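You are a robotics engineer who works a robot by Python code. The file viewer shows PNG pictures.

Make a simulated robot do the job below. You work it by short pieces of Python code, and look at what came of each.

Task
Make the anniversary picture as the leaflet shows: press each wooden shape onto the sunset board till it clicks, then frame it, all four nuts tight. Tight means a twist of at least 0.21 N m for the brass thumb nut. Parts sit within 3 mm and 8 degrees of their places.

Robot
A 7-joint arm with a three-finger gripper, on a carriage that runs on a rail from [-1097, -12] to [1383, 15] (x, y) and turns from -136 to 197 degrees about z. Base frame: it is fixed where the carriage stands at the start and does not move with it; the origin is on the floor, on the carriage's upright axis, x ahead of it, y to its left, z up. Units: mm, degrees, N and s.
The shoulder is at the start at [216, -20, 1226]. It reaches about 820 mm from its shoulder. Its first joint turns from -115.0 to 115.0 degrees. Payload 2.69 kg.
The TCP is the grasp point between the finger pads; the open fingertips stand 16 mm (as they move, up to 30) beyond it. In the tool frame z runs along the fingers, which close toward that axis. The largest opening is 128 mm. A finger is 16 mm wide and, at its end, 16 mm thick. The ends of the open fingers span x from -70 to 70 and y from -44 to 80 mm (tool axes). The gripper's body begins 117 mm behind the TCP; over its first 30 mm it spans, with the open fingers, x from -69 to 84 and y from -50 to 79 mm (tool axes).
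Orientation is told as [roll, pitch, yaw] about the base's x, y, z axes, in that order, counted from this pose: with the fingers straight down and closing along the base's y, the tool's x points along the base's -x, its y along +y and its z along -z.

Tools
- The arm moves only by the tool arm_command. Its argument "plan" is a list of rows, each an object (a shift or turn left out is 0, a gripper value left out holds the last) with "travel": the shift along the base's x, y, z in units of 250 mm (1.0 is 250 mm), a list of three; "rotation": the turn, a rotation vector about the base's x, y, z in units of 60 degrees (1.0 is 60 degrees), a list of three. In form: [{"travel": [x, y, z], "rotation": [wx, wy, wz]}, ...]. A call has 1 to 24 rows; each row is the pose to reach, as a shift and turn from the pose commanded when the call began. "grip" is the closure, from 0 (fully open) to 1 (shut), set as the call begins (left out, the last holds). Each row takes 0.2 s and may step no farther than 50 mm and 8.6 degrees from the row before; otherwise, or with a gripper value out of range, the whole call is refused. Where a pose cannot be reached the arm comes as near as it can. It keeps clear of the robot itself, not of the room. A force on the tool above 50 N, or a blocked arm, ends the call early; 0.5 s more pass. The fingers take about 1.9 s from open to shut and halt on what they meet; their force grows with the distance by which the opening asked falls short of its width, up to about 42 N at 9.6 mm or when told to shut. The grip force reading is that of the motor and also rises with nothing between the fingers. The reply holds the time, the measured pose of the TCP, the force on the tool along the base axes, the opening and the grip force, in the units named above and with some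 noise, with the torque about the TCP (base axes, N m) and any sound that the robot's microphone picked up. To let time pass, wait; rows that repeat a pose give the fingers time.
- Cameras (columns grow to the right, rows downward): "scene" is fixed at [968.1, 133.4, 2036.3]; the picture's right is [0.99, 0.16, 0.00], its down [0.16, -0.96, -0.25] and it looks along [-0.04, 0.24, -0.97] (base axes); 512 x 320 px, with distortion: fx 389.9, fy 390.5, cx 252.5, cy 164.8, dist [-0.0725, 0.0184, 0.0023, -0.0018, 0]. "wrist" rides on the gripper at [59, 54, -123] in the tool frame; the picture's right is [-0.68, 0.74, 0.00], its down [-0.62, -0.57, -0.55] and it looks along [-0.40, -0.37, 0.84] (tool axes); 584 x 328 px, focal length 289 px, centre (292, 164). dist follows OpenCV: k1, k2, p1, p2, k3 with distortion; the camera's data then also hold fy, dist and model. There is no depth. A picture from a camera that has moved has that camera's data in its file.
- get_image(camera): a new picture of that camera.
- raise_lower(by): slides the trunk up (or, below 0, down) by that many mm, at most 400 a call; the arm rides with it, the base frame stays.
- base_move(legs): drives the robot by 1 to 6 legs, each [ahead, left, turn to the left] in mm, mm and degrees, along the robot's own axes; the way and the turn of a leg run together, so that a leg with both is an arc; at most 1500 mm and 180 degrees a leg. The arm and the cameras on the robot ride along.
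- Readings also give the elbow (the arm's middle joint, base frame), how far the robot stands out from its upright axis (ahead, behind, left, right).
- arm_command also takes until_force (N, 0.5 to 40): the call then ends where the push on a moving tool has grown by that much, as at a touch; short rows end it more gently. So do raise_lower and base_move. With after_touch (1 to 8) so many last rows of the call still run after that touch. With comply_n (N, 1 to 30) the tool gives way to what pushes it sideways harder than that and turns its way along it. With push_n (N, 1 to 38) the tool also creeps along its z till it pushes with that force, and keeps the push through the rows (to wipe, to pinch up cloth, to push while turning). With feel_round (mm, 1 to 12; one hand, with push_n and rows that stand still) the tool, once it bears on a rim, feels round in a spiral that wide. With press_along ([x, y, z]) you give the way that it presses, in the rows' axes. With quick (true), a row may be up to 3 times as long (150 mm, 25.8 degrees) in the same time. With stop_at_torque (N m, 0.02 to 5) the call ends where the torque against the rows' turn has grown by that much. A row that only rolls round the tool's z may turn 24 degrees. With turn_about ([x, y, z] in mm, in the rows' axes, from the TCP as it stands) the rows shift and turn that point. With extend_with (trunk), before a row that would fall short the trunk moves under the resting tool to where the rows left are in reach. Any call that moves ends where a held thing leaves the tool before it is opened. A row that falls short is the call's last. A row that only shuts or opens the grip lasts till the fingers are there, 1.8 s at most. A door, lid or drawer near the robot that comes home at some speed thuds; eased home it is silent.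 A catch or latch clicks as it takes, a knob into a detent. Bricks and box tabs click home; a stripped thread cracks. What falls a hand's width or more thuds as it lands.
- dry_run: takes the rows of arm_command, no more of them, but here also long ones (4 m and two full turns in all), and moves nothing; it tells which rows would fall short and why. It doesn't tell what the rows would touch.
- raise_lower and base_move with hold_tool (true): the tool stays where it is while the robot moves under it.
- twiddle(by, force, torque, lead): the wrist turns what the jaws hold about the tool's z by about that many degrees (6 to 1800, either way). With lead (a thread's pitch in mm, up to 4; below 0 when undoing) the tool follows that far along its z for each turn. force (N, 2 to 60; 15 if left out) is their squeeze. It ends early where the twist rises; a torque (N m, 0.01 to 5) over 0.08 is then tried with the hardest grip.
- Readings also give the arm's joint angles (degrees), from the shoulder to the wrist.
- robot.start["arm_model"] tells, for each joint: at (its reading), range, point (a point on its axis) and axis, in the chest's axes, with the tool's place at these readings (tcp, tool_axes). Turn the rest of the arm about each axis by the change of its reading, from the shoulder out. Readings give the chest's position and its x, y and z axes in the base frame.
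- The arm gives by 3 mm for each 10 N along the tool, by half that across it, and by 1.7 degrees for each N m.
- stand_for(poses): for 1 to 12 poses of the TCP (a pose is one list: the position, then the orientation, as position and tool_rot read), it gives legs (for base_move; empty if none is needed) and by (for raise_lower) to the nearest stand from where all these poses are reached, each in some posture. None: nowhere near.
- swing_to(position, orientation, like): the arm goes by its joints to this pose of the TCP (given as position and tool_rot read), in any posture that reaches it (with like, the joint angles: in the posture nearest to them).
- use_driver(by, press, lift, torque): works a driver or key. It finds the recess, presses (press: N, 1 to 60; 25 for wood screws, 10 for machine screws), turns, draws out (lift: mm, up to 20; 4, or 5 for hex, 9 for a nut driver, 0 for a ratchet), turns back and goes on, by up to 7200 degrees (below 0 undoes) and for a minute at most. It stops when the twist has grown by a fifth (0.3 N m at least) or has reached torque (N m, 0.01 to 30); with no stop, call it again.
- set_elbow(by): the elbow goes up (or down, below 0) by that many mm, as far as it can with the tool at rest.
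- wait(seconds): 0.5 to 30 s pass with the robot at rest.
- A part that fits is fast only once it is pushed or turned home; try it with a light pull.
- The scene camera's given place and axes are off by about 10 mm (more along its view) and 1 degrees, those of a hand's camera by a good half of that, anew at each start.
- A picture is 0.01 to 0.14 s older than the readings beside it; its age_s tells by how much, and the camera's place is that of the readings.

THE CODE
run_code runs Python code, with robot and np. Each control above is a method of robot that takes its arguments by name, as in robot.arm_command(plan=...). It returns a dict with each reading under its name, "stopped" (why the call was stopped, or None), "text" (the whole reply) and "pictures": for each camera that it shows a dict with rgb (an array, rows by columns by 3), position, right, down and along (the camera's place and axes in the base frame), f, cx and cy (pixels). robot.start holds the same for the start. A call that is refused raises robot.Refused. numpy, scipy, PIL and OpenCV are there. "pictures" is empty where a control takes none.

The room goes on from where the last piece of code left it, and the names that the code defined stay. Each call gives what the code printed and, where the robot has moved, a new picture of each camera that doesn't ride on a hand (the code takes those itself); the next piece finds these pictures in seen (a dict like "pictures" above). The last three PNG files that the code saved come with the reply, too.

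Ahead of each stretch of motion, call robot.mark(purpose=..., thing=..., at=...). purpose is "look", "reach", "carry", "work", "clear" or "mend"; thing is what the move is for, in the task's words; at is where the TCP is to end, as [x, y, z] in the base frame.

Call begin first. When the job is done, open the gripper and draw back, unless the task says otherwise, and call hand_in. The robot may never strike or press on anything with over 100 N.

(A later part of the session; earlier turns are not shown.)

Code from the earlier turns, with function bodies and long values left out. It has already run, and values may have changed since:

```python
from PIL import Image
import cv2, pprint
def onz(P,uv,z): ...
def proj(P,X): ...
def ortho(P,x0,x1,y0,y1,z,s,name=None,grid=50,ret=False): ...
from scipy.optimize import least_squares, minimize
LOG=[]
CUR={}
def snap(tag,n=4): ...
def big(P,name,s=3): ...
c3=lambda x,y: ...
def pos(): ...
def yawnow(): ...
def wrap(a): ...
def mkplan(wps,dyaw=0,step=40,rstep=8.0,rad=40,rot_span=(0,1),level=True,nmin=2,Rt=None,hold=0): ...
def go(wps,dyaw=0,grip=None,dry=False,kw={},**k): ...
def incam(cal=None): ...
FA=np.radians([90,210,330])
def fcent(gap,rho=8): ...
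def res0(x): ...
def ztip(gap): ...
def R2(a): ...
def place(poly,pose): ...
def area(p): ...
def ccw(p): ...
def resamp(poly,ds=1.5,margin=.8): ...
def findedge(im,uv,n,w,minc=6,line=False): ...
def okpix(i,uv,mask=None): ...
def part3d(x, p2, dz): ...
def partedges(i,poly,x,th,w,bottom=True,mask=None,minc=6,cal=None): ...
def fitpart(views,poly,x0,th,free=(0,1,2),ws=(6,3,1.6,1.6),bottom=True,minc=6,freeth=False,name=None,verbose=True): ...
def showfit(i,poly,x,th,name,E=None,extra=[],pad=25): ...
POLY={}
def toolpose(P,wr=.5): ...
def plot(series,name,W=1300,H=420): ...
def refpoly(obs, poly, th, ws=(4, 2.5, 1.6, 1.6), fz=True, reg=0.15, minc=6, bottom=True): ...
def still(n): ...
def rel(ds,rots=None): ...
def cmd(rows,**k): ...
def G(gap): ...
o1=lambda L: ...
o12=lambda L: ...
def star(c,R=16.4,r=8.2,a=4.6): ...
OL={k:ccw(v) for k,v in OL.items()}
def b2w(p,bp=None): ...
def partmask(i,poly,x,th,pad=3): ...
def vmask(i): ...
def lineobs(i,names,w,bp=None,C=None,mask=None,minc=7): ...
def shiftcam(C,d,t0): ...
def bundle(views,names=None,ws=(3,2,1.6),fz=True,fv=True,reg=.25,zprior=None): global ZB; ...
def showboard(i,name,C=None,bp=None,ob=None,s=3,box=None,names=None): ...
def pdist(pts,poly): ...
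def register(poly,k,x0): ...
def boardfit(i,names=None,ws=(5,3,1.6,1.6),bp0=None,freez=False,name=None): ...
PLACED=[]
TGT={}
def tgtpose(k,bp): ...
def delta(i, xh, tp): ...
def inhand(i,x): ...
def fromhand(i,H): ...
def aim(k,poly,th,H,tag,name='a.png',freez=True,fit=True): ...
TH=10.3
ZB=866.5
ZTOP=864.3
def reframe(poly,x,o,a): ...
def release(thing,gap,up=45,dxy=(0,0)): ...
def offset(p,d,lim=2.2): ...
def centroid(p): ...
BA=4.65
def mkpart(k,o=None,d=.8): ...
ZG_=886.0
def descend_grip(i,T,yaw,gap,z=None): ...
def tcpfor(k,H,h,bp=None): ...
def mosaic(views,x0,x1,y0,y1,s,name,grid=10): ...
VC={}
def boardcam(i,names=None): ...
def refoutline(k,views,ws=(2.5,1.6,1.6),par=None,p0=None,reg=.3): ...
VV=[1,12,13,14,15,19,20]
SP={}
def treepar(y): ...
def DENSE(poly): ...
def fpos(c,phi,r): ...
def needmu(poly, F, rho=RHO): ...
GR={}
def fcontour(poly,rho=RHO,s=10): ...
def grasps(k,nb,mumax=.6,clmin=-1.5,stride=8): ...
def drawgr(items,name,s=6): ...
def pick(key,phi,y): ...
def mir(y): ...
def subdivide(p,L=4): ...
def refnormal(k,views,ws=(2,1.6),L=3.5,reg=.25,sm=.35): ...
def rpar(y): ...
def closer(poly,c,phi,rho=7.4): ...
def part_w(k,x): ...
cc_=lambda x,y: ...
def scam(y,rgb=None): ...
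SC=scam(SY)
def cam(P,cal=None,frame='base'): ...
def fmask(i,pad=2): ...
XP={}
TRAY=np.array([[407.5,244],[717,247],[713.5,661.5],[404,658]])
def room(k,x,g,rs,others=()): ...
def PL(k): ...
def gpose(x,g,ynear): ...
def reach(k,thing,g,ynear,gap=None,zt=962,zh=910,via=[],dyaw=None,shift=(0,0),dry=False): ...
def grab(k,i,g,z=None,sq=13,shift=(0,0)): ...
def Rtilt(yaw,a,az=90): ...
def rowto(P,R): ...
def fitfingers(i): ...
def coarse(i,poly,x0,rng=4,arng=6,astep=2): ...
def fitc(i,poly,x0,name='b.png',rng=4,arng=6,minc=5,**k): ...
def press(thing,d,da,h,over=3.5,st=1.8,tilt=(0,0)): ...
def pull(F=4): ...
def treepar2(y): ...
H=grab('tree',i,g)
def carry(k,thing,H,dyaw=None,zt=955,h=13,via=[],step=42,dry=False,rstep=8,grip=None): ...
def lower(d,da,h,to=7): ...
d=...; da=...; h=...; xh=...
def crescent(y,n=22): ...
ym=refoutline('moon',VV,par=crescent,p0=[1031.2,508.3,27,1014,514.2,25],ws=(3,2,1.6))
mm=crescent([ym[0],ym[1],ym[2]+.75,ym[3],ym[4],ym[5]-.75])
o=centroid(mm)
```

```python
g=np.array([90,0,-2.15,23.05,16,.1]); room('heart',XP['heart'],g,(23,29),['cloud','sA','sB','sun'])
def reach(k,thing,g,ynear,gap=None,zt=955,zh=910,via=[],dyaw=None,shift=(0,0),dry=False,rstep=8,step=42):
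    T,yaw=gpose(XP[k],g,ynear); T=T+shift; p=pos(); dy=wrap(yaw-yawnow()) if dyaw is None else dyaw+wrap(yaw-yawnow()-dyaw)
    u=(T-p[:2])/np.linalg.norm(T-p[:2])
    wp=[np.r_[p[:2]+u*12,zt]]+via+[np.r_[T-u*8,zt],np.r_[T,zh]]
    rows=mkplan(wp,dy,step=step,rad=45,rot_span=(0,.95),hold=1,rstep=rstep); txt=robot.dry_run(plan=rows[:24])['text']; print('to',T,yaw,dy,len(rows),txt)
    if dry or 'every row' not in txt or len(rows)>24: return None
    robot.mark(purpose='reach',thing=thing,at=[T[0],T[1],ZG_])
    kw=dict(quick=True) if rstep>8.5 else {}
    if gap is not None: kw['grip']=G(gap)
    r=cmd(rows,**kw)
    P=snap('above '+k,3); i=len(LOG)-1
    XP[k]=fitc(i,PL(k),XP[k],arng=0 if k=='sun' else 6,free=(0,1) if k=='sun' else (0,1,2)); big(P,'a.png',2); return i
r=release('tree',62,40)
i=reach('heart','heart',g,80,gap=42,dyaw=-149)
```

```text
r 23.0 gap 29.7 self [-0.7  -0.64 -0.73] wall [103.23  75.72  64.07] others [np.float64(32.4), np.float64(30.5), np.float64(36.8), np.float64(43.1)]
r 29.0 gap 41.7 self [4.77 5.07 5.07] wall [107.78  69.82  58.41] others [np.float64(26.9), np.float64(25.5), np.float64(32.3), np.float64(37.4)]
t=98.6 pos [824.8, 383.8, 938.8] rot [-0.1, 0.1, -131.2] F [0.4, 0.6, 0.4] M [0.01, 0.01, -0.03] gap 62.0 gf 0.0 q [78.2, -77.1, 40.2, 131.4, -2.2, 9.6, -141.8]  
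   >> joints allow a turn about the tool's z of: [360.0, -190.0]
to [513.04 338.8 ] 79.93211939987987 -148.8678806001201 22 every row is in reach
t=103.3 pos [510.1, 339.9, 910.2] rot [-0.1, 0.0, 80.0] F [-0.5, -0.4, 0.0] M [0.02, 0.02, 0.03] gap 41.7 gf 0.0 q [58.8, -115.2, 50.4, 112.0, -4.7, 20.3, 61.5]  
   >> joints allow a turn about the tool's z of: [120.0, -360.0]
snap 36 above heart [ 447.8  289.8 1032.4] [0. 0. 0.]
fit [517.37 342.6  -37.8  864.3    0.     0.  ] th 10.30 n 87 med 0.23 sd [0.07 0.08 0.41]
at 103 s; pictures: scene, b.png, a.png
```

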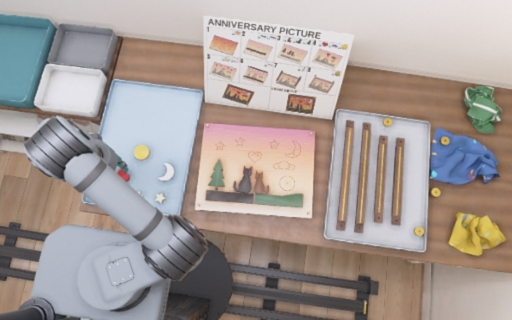

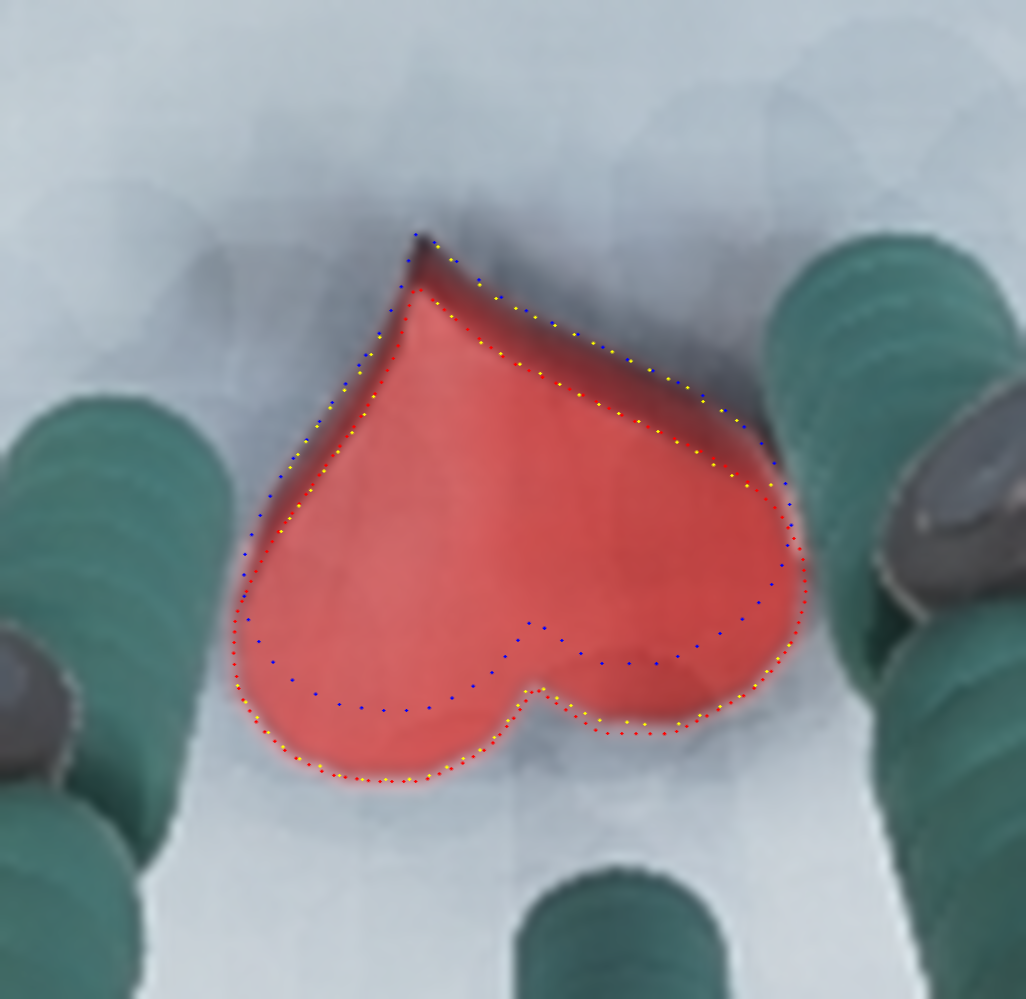

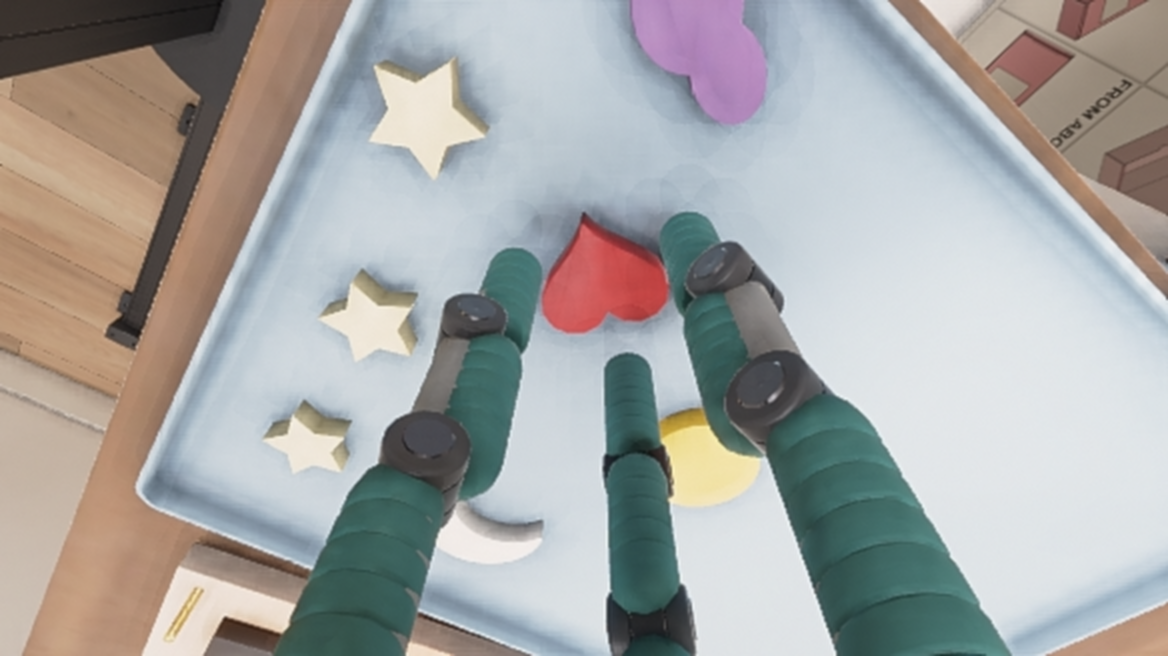

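```python
i36=i
H=grab('heart',i,g)
for k in ('sA','sB','sC','cloud'): print(k,XP[k]); XP[k]=fitc(i36,PL(k),XP[k],name=None,rng=5,arng=10)
ortho(cam(i36),390,730,225,420,868,4,'a.png',grid=10)
```

```text
t=104.4 pos [517.8, 339.5, 886.4] rot [0.0, 0.2, 82.1] F [0.0, -0.4, 0.1] M [-0.03, 0.04, -0.02] gap 41.7 gf 0.1 q [59.4, -114.9, 54.5, 111.6, -3.5, 16.1, 59.5]  
   >> joints allow a turn about the tool's z of: [120.0, -360.0]
t=105.4 pos [517.8, 339.5, 886.4] rot [0.0, 0.2, 82.1] F [0.1, -0.3, 0.5] M [0.0, 0.02, 0.0] gap 30.5 gf 38.8 q [59.4, -114.9, 54.5, 111.6, -3.5, 16.1, 59.5]  
   >> mean force: [0.25, -0.05, 0.22]
   >> joints allow a turn about the tool's z of: [120.0, -360.0]
snap 37 heart gripped [ 454.3  286.3 1009.9] [0. 0. 0.]
fit [518.75 341.51 -39.52 864.3    0.     0.  ] th 10.30 n 39 med 0.21 sd [0.17 0.14 0.75]
H [-2.81 -1.64 22.  ] grip centre [ 0.05 -3.18] phi 91.6 r 23.4 planned [90.    0.   -2.15 23.05]
sA [500.8  267.38  23.73 864.3    0.     0.  ]
fit [504.77 268.44  21.67 864.3    0.     0.  ] th 10.30 n 65 med 0.12 sd [0.06 0.07 0.25]
sB [575.06 285.77 -10.75 864.3    0.     0.  ]
fit [578.5  287.32  -8.74 864.3    0.     0.  ] th 10.30 n 78 med 0.13 sd [0.07 0.07 0.28]
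sC [646.8  291.58 -16.54 864.3    0.     0.  ]
fit [649.22 293.04 -13.83 864.3    0.     0.  ] th 10.30 n 54 med 0.10 sd [0.12 0.1  0.44]
cloud [ 432.62  309.19 -119.7   864.3     0.      0.  ]
fit [ 436.86  309.92 -118.44  864.3     0.      0.  ] th 10.30 n 37 med 0.22 sd [0.11 0.13 0.43]
at 105 s; pictures: scene, b.png, a.png
```

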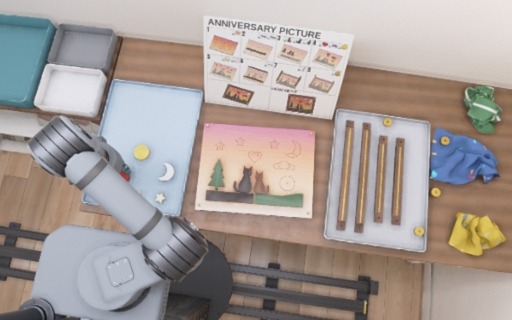

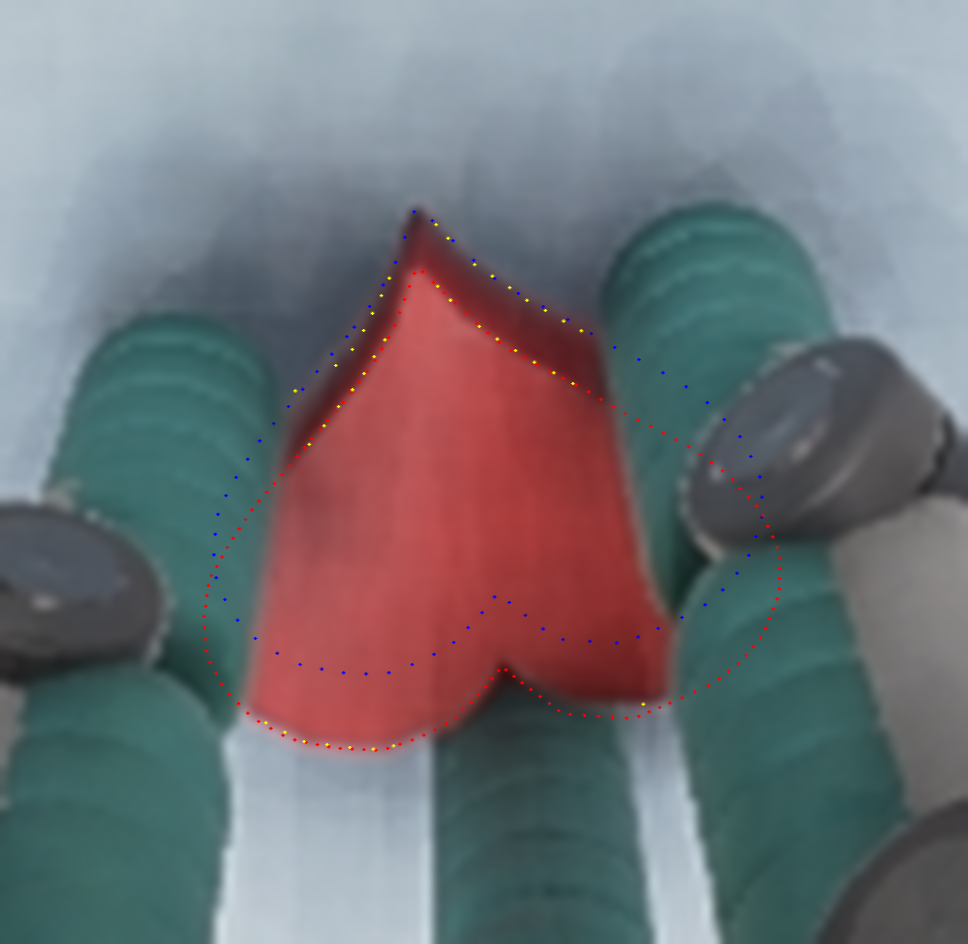

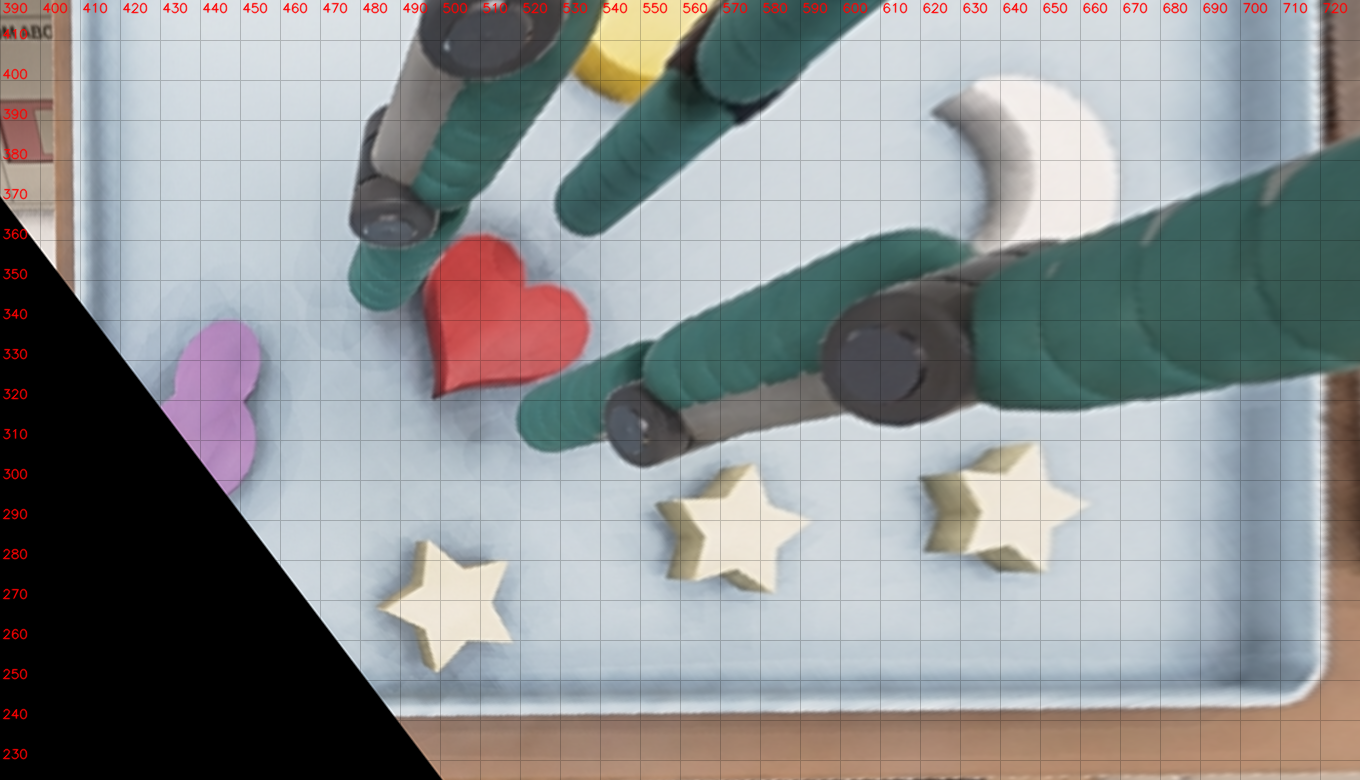

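```python
def heartc(s,n=48):
    t=np.linspace(0,2*np.pi,n,endpoint=False); p=np.c_[16*np.sin(t)**3*s[0],(13*np.cos(t)-5*np.cos(2*t)-2*np.cos(3*t)-np.cos(4*t))*s[1]]
    return ccw(p)
def fitparam(i,f,p0,x0,ws=(2.5,1.6,1.6),minc=6):
    p=np.array(p0,float); x=np.array(x0,float); C=cam(i)
    for w in ws:
        E=[e for e in partedges(i,f(p),x,TH,w,True,None,minc) if len(e['p'])]
        def res(y):
            pl=f(y[3:]); xx=x.copy(); xx[:3]=y[:3]; out=[]
            for e in E:
                a=e['ix'][:,0].astype(int); t=e['ix'][:,1:2]; q=pl[a]*(1-t)+pl[(a+1)%len(pl)]*t
                out.append(((proj(C,part3d(xx,q,e['dz']*TH))-e['uv'])*e['nn']).sum(1))
            return np.concatenate(out)
        s=least_squares(res,np.r_[x[:3],p],loss='soft_l1',f_scale=.5); x[:3]=s.x[:3]; p=s.x[3:]
    print('param',p,x,'med %.2f'%np.median(np.abs(s.fun))); return p,x
def hf(s): p=heartc(s); return p-centroid(p)
ph,x=fitparam(i36,hf,[1.37,1.37],XP['heart']); showfit(i36,hf(ph),x,TH,'a.png')
POLY['heart']=hf(ph); TGT['heart']=register(POLY['heart'],'heart',TGT['heart'])
x,_,_=fitpart([37],POLY['heart'],fromhand(37,H),TH,ws=(2.5,1.6,1.6),name='b.png'); H=inhand(37,x); print(H[0])
```

```text
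param [1.35 1.39] [517.29 342.46 -38.   864.3    0.     0.  ] med 0.17
register heart [918.15 466.89   4.56  -0.58] rms 0.29
fit [518.56 341.28 -39.34 864.3   -0.     0.  ] th 10.30 n 47 med 0.16 sd [0.15 0.14 0.67]
[-2.56 -1.48 22.  ]
at 105 s; pictures: a.png, b.png
```

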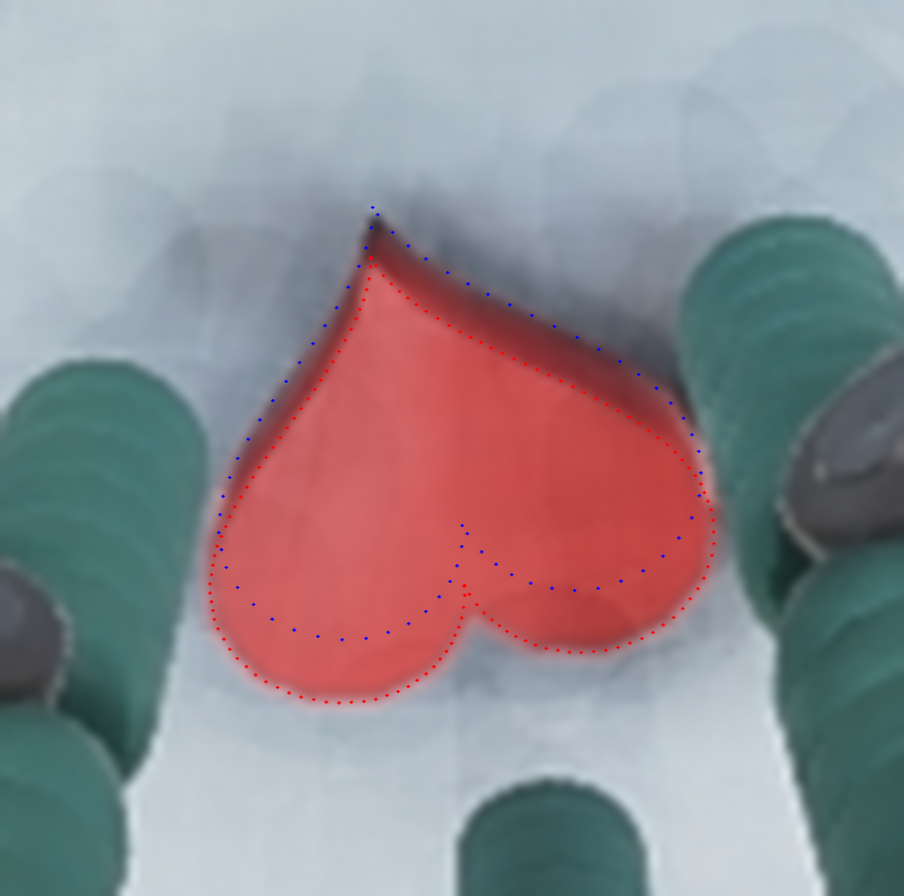

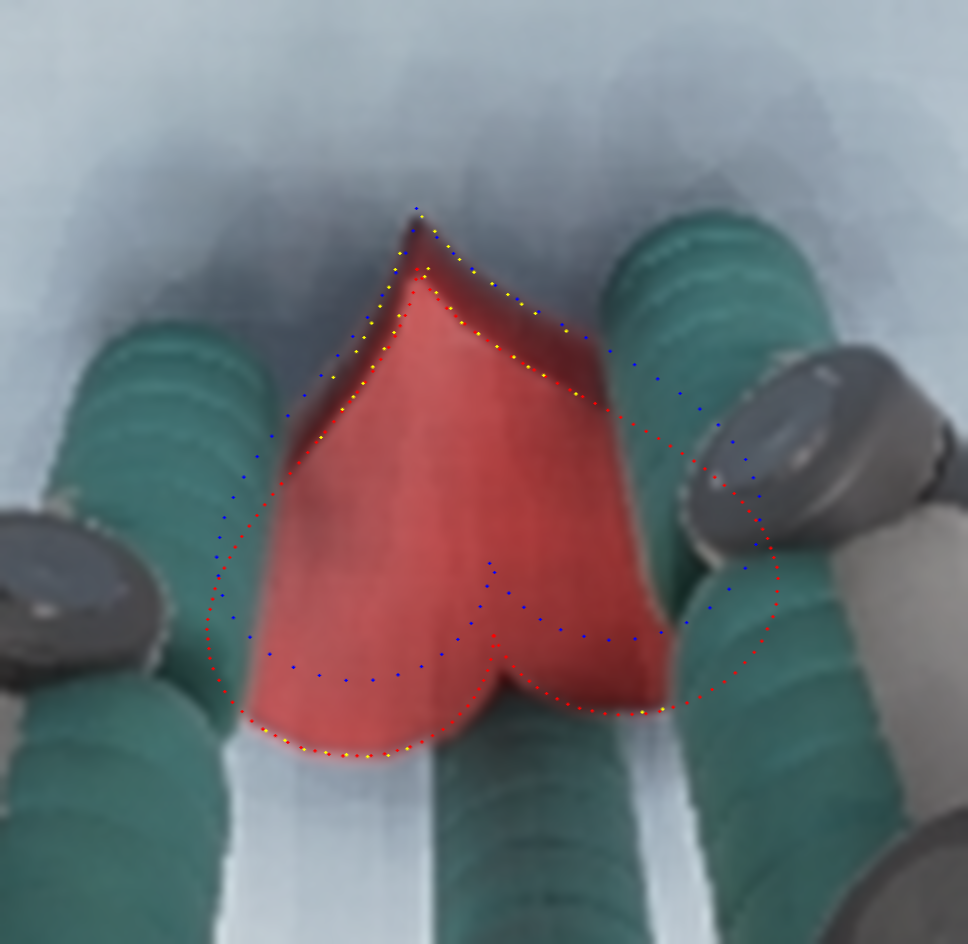

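```python
def occluded(i,X,pad=1.0):
    if isinstance(i,str): return np.zeros(len(X),bool)
    P=LOG[i]; t,R=toolpose(P); Xt=(X-t)@R; c=incam()[0]; gap=P['read']['finger_gap']; zt=ztip(gap); r=gap/2+8.1; occ=np.zeros(len(X),bool)
    L=np.linalg.norm(Xt-c,axis=1,keepdims=True); u=(c-Xt)/L
    S=Xt[:,None]+u[:,None]*np.r_[np.arange(2.5,50,1.5),np.arange(50,130,3)][None,:,None]
    for ang in FA:
        d=np.array([np.cos(ang),np.sin(ang)])
        for (r0,z0,a0),(r1,z1,a1) in [((r,zt-1,7.7),(r,zt-36,8.0)),((r+5,zt-36,10),(r+5,zt-44,10.5)),((r+3,zt-40,10),(.62*r+.38*48+4,zt-74,11)),((.62*r+.38*48+4,zt-74,10),(50,-90,10))]:
            f=(S[...,2]-z0)/(z1-z0); ins=(f>=0)&(f<=1); rr=r0+(r1-r0)*f
            occ|=(ins&(np.hypot(S[...,0]-d[0]*rr,S[...,1]-d[1]*rr)<a0+(a1-a0)*f+pad)).any(1)
    return occ
def partedges(i,poly,x,th,w,bottom=True,mask=None,minc=6,cal=None):
    C=cam(i,cal); p,n,ix=resamp(poly); out=[]; m=np.zeros((328,584),bool)
    top=proj(C,part3d(x,poly,0)).astype(np.float32)
    X=part3d(x,p,0); N=part3d(x,p+n,0)-X; facing=((C['position']-X)*N).sum(1)>0
    ut=proj(C,X); ub=proj(C,part3d(x,p,th))
    for dz in ((0,1) if bottom else (0,)):
        X=part3d(x,p,dz*th); uv=proj(C,X); tg=proj(C,part3d(x,p+np.c_[-n[:,1],n[:,0]],dz*th))-uv
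        nn=np.c_[tg[:,1],-tg[:,0]]; nn/=np.linalg.norm(nn,axis=1,keepdims=True)
        sep=np.abs(((ub-ut)*nn).sum(1)); ok=okpix(i,uv,m)&(~facing|(sep>3.0))&~occluded(i,X)
        if dz: ok&=facing&np.array([cv2.pointPolygonTest(top,(float(a),float(b)),True)<-2 for a,b in uv])
        off,good,st=findedge(C['rgb'],uv,nn,w,minc)
        if w>1.6:
            o2,g2,_=findedge(C['rgb'],uv,nn,1.6,minc); sel=facing&(sep<2*w); off=np.where(sel,o2,off); good=np.where(sel,g2,good)
        ok&=good
        out.append(dict(p=p[ok],n=n[ok],ix=ix[ok],dz=dz,uv=(uv+nn*off[:,None])[ok],nn=nn[ok],facing=facing[ok]))
    return out
x,_,_=fitpart([37],POLY['heart'],x,TH,ws=(2.5,1.6,1.6),name='c.png'); H=inhand(37,x); print(H[0])
r=carry('heart','heart',H,grip=G(18))
if r: 
    d,da,h,xh,bp=aim('heart',POLY['heart'],TH,H,'hover heart'); showfit(len(LOG)-1,POLY['heart'],xh,TH,'b.png')
```

```text
fit [518.64 341.21 -39.59 864.3   -0.     0.  ] th 10.30 n 65 med 0.28 sd [0.11 0.12 0.5 ]
[-2.5  -1.56 22.  ]
to [917.25 463.68 911.8 ] 126.09822003124395 43.99822003124396 15 every row is in reach
t=108.6 pos [916.7, 463.1, 911.2] rot [-0.1, -0.3, 125.9] F [0.4, 0.8, -0.1] M [0.01, 0.01, -0.02] gap 30.5 gf 42.3 q [79.5, -64.2, 53.4, 103.2, -6.1, 26.9, -58.0]  
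   >> joints allow a turn about the tool's z of: [230.0, -110.0]
snap 38 hover heart [ 908.8  381.4 1033.9] [0. 0. 0.]
fit [915.94 465.92   4.88 888.98   0.43   0.29] th 10.30 n 64 med 0.38 sd [0.15 0.1  0.48]
board [-1.14 -0.91 -0.11] dz -0.80 n 351 med 0.10 sd [0.04 0.04 0.02 0.05]
AIM d [1.12 0.09] da -0.43 height 11.38 tilt [0.43 0.29]
at 109 s; pictures: scene, c.png, a.png, b.png
```

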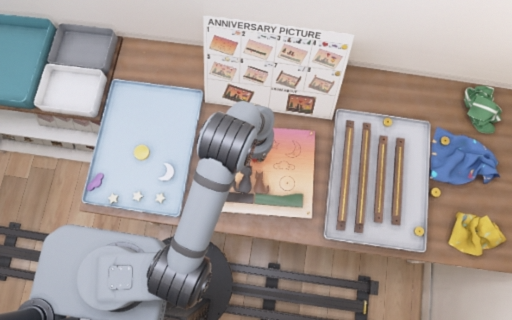

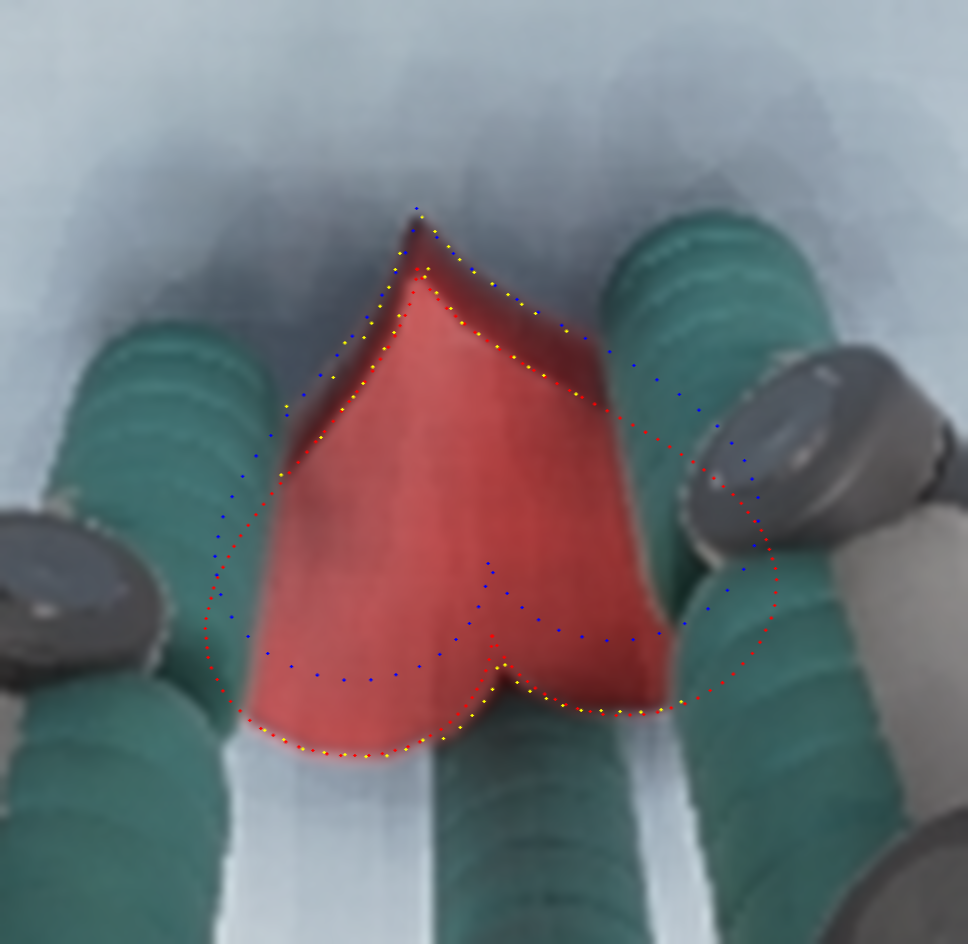

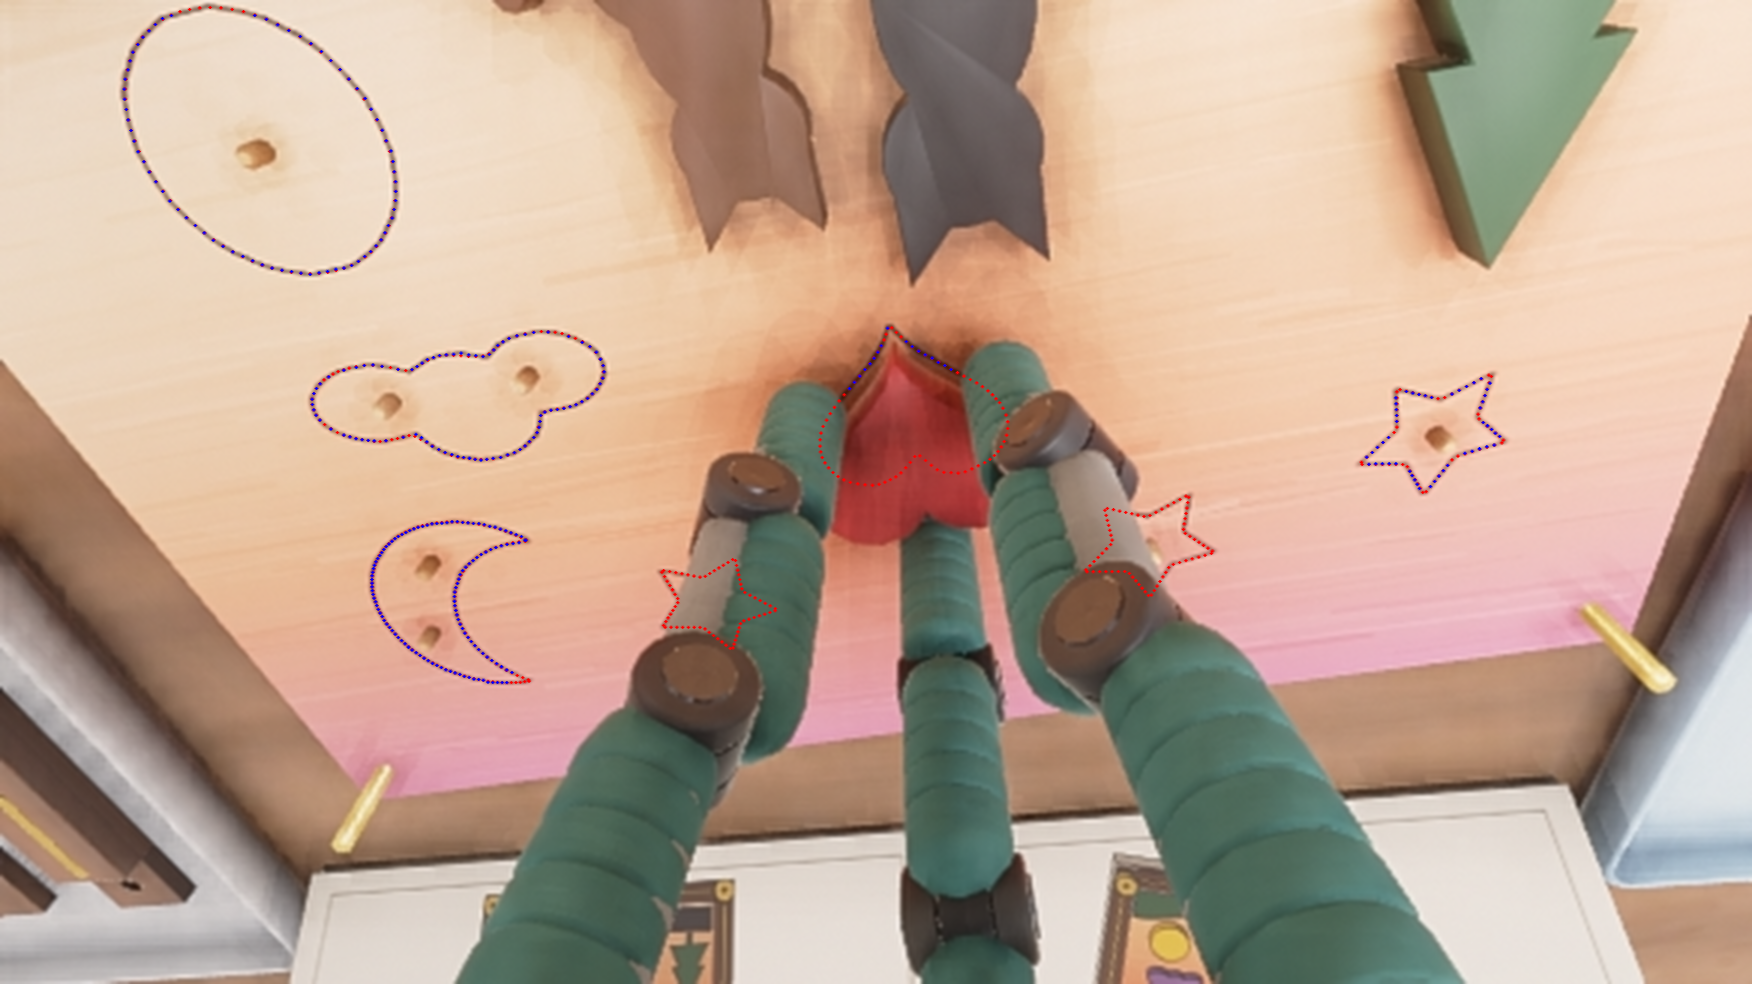

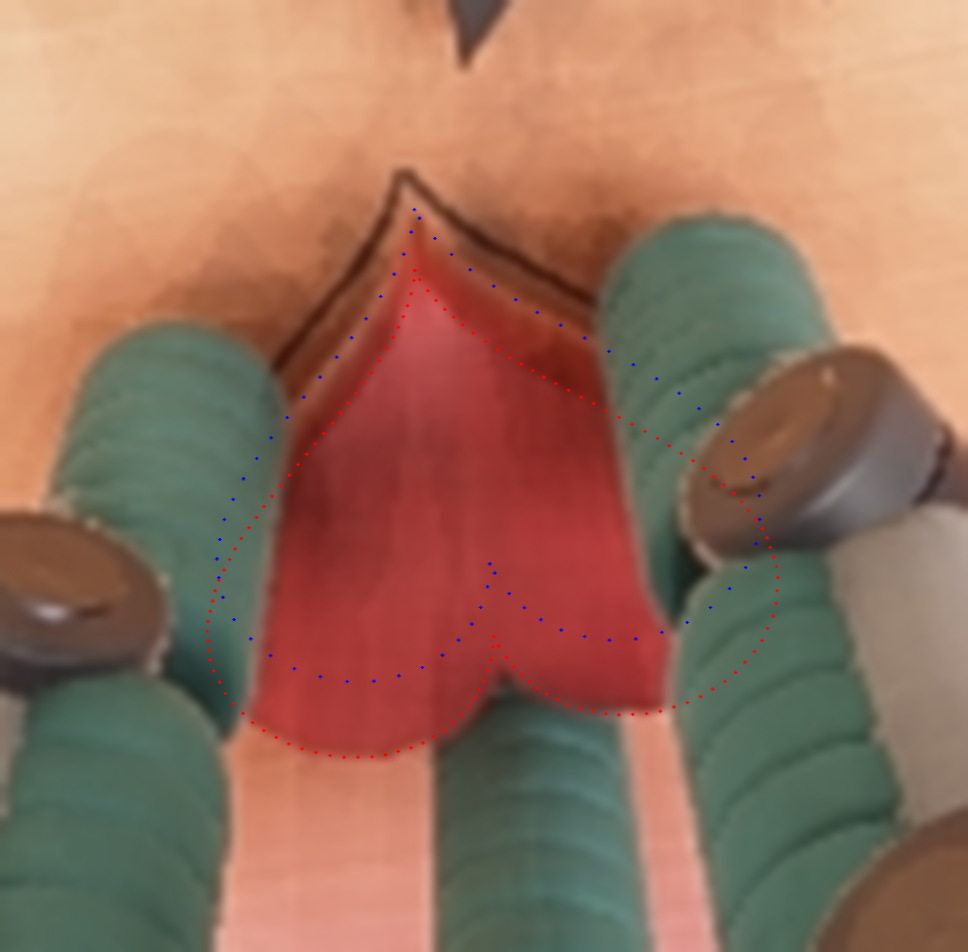

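```python
r=press('heart',d,da-.3,h,over=4.3,tilt=xh[4:])
if 'snap' in r['text']: r=pull(4)
d,da,h,xh,bp=aim('heart',POLY['heart'],TH,H,'heart pressed',name=None)
for j in (38,39): boardcam(j,['sun','cloud','star1','moon']); VV.append(j)
refnormal('cloud',VV,L=5,ws=(1.6,1.6)); mkpart('cloud')
ym=refoutline('moon',VV,par=crescent,p0=ym,ws=(2,1.6))
XP['cloud']=fitc(i36,PL('cloud'),XP['cloud'],name=None,rng=2,arng=2)
TRAY=np.array([[407.8,243.5],[717,246],[713.5,661.5],[404,658]])
XP['cloud'][:2]-=[1.2,0]   # that view read about 1 mm to the right
g=grasps('cloud',['heart','rcat'],stride=5,clmin=3,mumax=.5); g[:,4]-=.6
wl=[[(-pdist(place(fpos(a[1:3],a[0],a[3]+dr),XP['cloud']),TRAY)-8).min() for dr in (0,4)] for a in g]; g=np.c_[g,wl]; GR['cloud']=g
print(g[np.argsort(-g[:,7])][:25])
raw,o=ortho(SC,390,490,260,360,ZTOP,8,ret=True,grid=10); f=lambda p:((p-[390,360])*[8,-8]*16).astype(np.int32)
cv2.polylines(o,[f(place(POLY['cloud'],XP['cloud'])),f(TRAY)],True,(255,0,0),1,cv2.LINE_AA,4)
for a,c in ((pick('cloud',45,5),(0,120,0)),(pick('cloud',20,5),(0,0,255))):
    for q in place(fpos(a[1:3],a[0],a[3]),XP['cloud']): cv2.circle(o,tuple(int(v) for v in f(q)),8*8*16,c,1,cv2.LINE_AA,4)
Image.fromarray(o).save('a.png')
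```

```text
t=110.9 pos [917.3, 464.8, 900.2] rot [0.1, 0.2, 125.4] F [0.3, 0.2, 6.7] M [0.0, -0.01, -0.01] gap 30.5 gf 41.7 q [78.8, -63.4, 55.6, 102.0, -6.5, 26.2, -56.8]  
   >> joints allow a turn about the tool's z of: [230.0, -110.0]
   >> heard: snap
t=111.8 pos [917.4, 464.8, 900.2] rot [0.2, 0.2, 125.4] F [0.8, -0.5, -1.9] M [-0.01, -0.09, 0.01] gap 30.5 gf 41.4 q [78.7, -63.4, 55.4, 102.2, -6.5, 26.2, -56.8]  
   >> mean force: [-0.38, 0.56, -2.64]
   >> joints allow a turn about the tool's z of: [230.0, -110.0]
snap 39 heart pressed [ 908.4  383.5 1023.4] [0. 0. 0.]
fit [916.45 467.19   4.79 877.9   -0.08   0.19] th 10.30 n 64 med 0.35 sd [0.18 0.11 0.54]
board [-1.61 -0.41 -0.08] dz -1.37 n 334 med 0.10 sd [0.04 0.04 0.02 0.05]
AIM d [ 0.13 -0.69] da -0.30 height -0.27 tilt [-0.08  0.19]
board [-1.14 -0.91 -0.11] dz -0.80 n 334 med 0.10 sd [0.05 0.04 0.02 0.06]
board [-1.61 -0.41 -0.08] dz -1.37 n 334 med 0.10 sd [0.04 0.04 0.02 0.05]
cloud 46 med 0.06
moon n 590 med 0.08 [1031.14  508.28   26.95 1014.18  513.95   24.88]
fit [ 436.86  309.93 -118.32  864.3     0.      0.  ] th 10.30 n 38 med 0.23 sd [0.12 0.13 0.44]
[[ 57.83 -15.65   3.29  24.08  29.82   0.4    6.82   2.82]
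 [ 56.31 -15.01   3.64  24.15  30.93   0.4    6.77   2.78]
 [ 61.58 -16.62   2.35  23.9   27.46   0.4    6.68   2.68]
 [ 59.44 -15.94   2.96  24.07  28.88   0.4    6.68   2.68]
 [ 54.8  -14.17   4.    24.24  31.23   0.4    6.63   2.64]
 [ 63.74 -17.08   1.76  23.88  26.12   0.5    6.45   2.46]
 [ 49.53 -11.73   4.78  24.29  32.42   0.4    6.35   2.4 ]
 [ 51.36 -12.47   4.54  24.32  32.02   0.4    6.35   2.38]
 [ 65.92 -17.56   1.15  23.78  24.88   0.5    6.35   2.38]
 [ 53.18 -13.21   4.3   24.38  31.62   0.4    6.35   2.37]
 [ 47.41 -10.46   5.02  24.23  33.39   0.3    6.16   2.24]
 [ 67.48 -17.6    0.79  23.81  24.21   0.4    6.11   2.15]
 [ 45.29  -9.19   5.15  24.21  34.45   0.3    5.88   1.99]
 [ 43.74  -8.44   5.24  24.13  35.17   0.3    5.83   1.97]
 [ 41.87  -7.34   5.24  23.96  36.4    0.3    5.68   1.86]
 [ 69.51 -17.42   0.15  23.91  23.4    0.5    5.5    1.57]
 [ 40.29  -6.17   5.15  23.84  37.7    0.3    5.35   1.56]
 [ 38.24  -5.19   5.05  23.6   39.     0.4    5.31   1.56]
 [ 36.56  -4.18   4.9   23.36  40.36   0.4    5.16   1.46]
 [ 35.16  -3.09   4.66  23.16  41.78   0.4    4.83   1.17]
 [ 24.41   2.36   4.92  23.33  48.43   0.4    4.39   1.09]
 [ 71.65 -17.18  -0.45  24.03  22.72   0.5    4.93   1.03]
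 [ 23.     3.77   5.17  23.65  49.77   0.3    4.     0.76]
 [ 73.79 -17.11  -1.09  23.99  22.11   0.4    4.59   0.73]
 [ 19.09   6.04   5.37  24.01  52.5    0.3    3.8    0.73]]
at 112 s; pictures: scene, a.png
```

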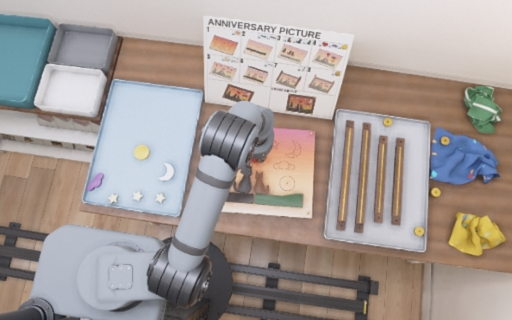

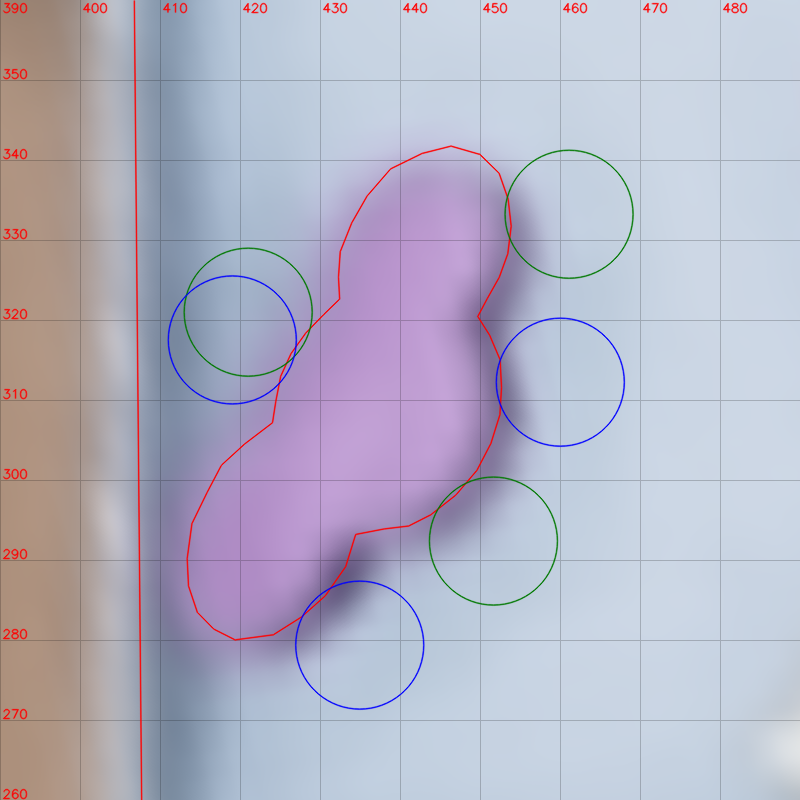

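```python
PLACED.append('heart')
g=pick('cloud',45.3,5.15)[:6]; print(g)
r=release('heart',40,40)
i=reach('cloud','cloud',g,78,gap=43,shift=(2.5,-.5))
if i: ortho(cam(i),390,490,260,360,868,8,'c.png',grid=10)
```

```text
[45.29 -9.19  5.15 24.21 34.45  0.3 ]
t=113.3 pos [918.1, 463.2, 940.5] rot [0.1, 0.2, 125.4] F [0.6, -0.1, 0.0] M [0.03, -0.01, 0.01] gap 40.0 gf 0.0 q [78.3, -62.8, 48.4, 104.4, -8.0, 31.7, -58.4]  
   >> joints allow a turn about the tool's z of: [230.0, -110.0]
to [447.05 315.08] 76.97408609093401 -48.425913909066 16 every row is in reach
t=116.6 pos [447.3, 316.3, 909.8] rot [-0.3, -0.2, 77.0] F [0.2, -0.2, 0.2] M [0.0, -0.01, 0.02] gap 43.4 gf 0.2 q [49.7, -116.0, 52.6, 104.6, -7.4, 26.8, 73.8]  
   >> joints allow a turn about the tool's z of: [110.0, -360.0]
snap 40 above cloud [ 379.7  269.6 1033.7] [0. 0. 0.]
fit [ 436.98  309.79 -118.3   864.3     0.      0.  ] th 10.30 n 76 med 0.18 sd [0.06 0.09 0.21]
at 117 s; pictures: scene, b.png, a.png, c.png
```

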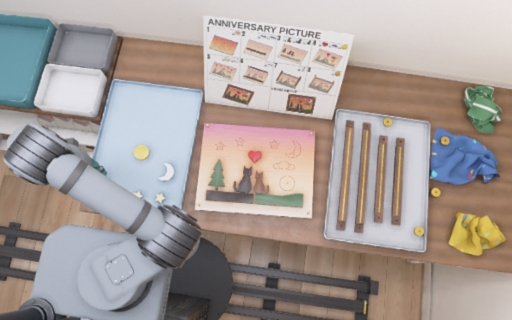

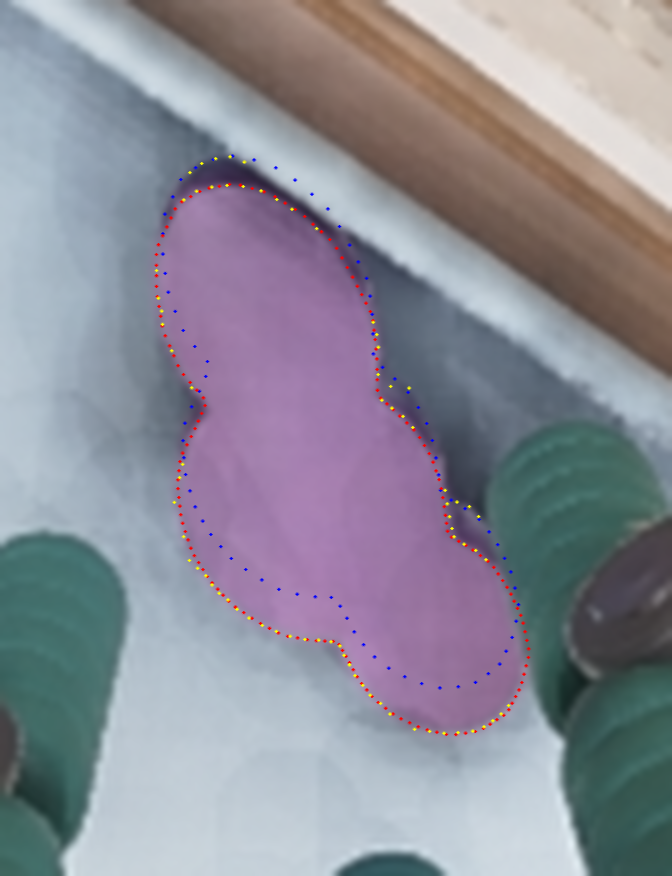

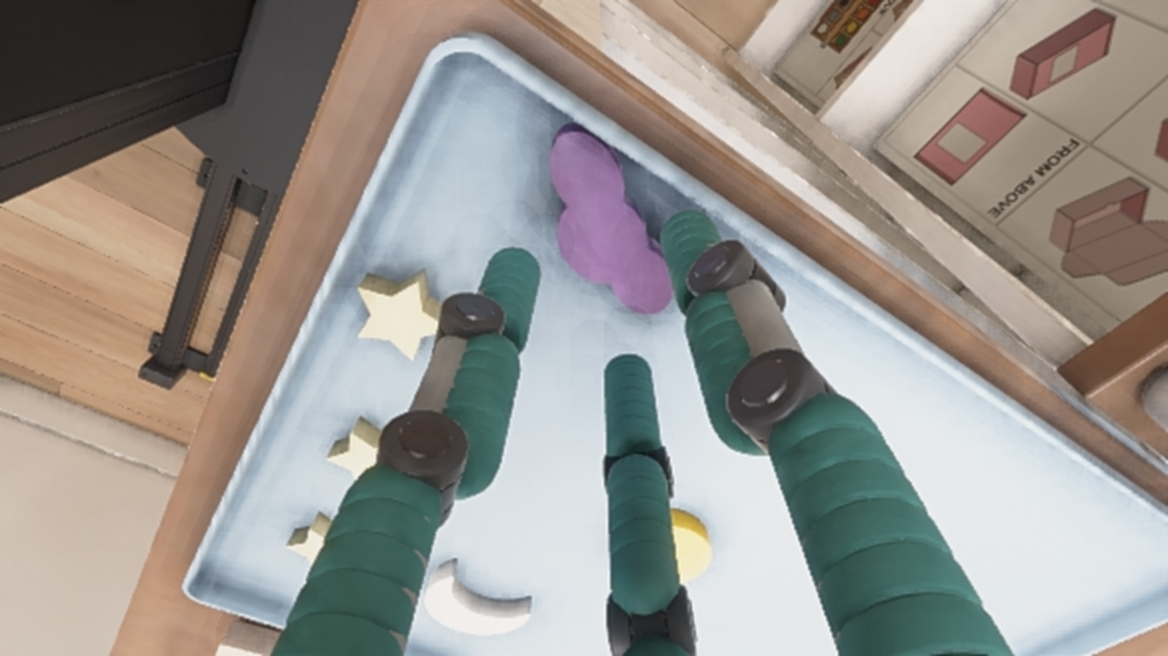

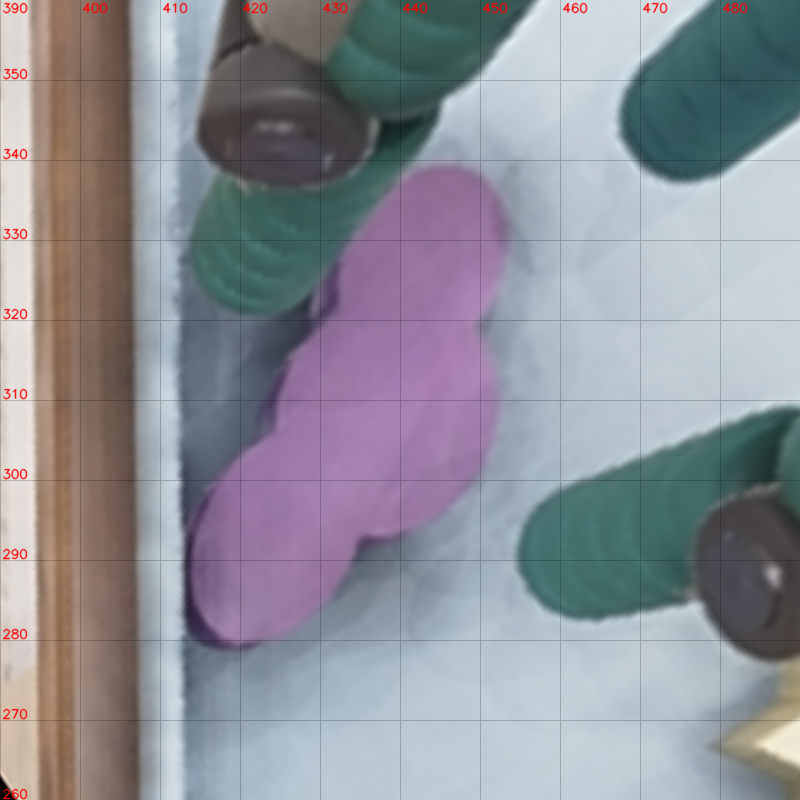

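```python
TRAY=np.array([[413,244.8],[717,247],[713.5,661.5],[409.3,658]])
g=pick('cloud',57.83,3.29)[:6]; print(g)
T,yaw=gpose(XP['cloud'],g,yawnow()); rr=43.4/2+8.1
best=[]
for sx in np.arange(0,6,.25):
    for sy in np.arange(-1.5,2.1,.5):
        F=fpos(T+[sx,sy],yaw+90,rr); c1=pdist(F,place(POLY['cloud'],XP['cloud']))-8; c2=-pdist(F,TRAY)-8
        best.append((min(c1.min(),c2.min())-.15*abs(sy),sx,sy,c1,c2))
b=max(best,key=lambda a:a[0]); print(T,yaw,b)
t,R=toolpose(LOG[i]); p=pos(); d=np.r_[T+b[1:3],902]-t
r=go([p+d],wrap(yaw-yawnow()),step=8,hold=1)
P=snap('above cloud 2',2); i=len(LOG)-1; XP['cloud']=fitc(i,POLY['cloud'],XP['cloud'],rng=2,arng=2)
t,R=toolpose(P); F=np.array([t+R@np.r_[c,27] for c in fcent(CUR['finger_gap'],8.1)])[:,:2]; print(F,pdist(F,place(POLY['cloud'],XP['cloud']))-8,-pdist(F,TRAY)-8)
ortho(cam(i),390,490,260,360,868,8,'c.png',grid=10)
```

```text
[ 57.83 -15.65   3.29  24.08  29.82   0.4 ]
[447.3  322.01] 89.53377632214162 (np.float64(1.2758003856348867), np.float64(4.5), np.float64(2.0), array([1.58, 7.26, 9.5 ]), array([ 1.71, 44.89, 46.84]))
t=117.5 pos [452.7, 323.8, 901.5] rot [0.1, 0.0, 89.7] F [0.2, 0.4, -0.7] M [0.0, 0.02, -0.03] gap 43.0 gf 0.0 q [48.9, -113.7, 53.5, 106.0, -5.7, 23.7, 59.6]  
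   >> joints allow a turn about the tool's z of: [120.0, -360.0]
snap 41 above cloud 2 [ 398.6  264.  1025.5] [0. 0. 0.]
fit [ 437.    309.26 -118.49  864.3     0.      0.  ] th 10.30 n 74 med 0.19 sd [0.06 0.07 0.19]
[[422.83 324.19]
 [467.37 349.59]
 [467.1  298.32]] [ 1.27 10.08  7.51] [ 2.54 47.3  45.13]
at 118 s; pictures: scene, b.png, c.png
```

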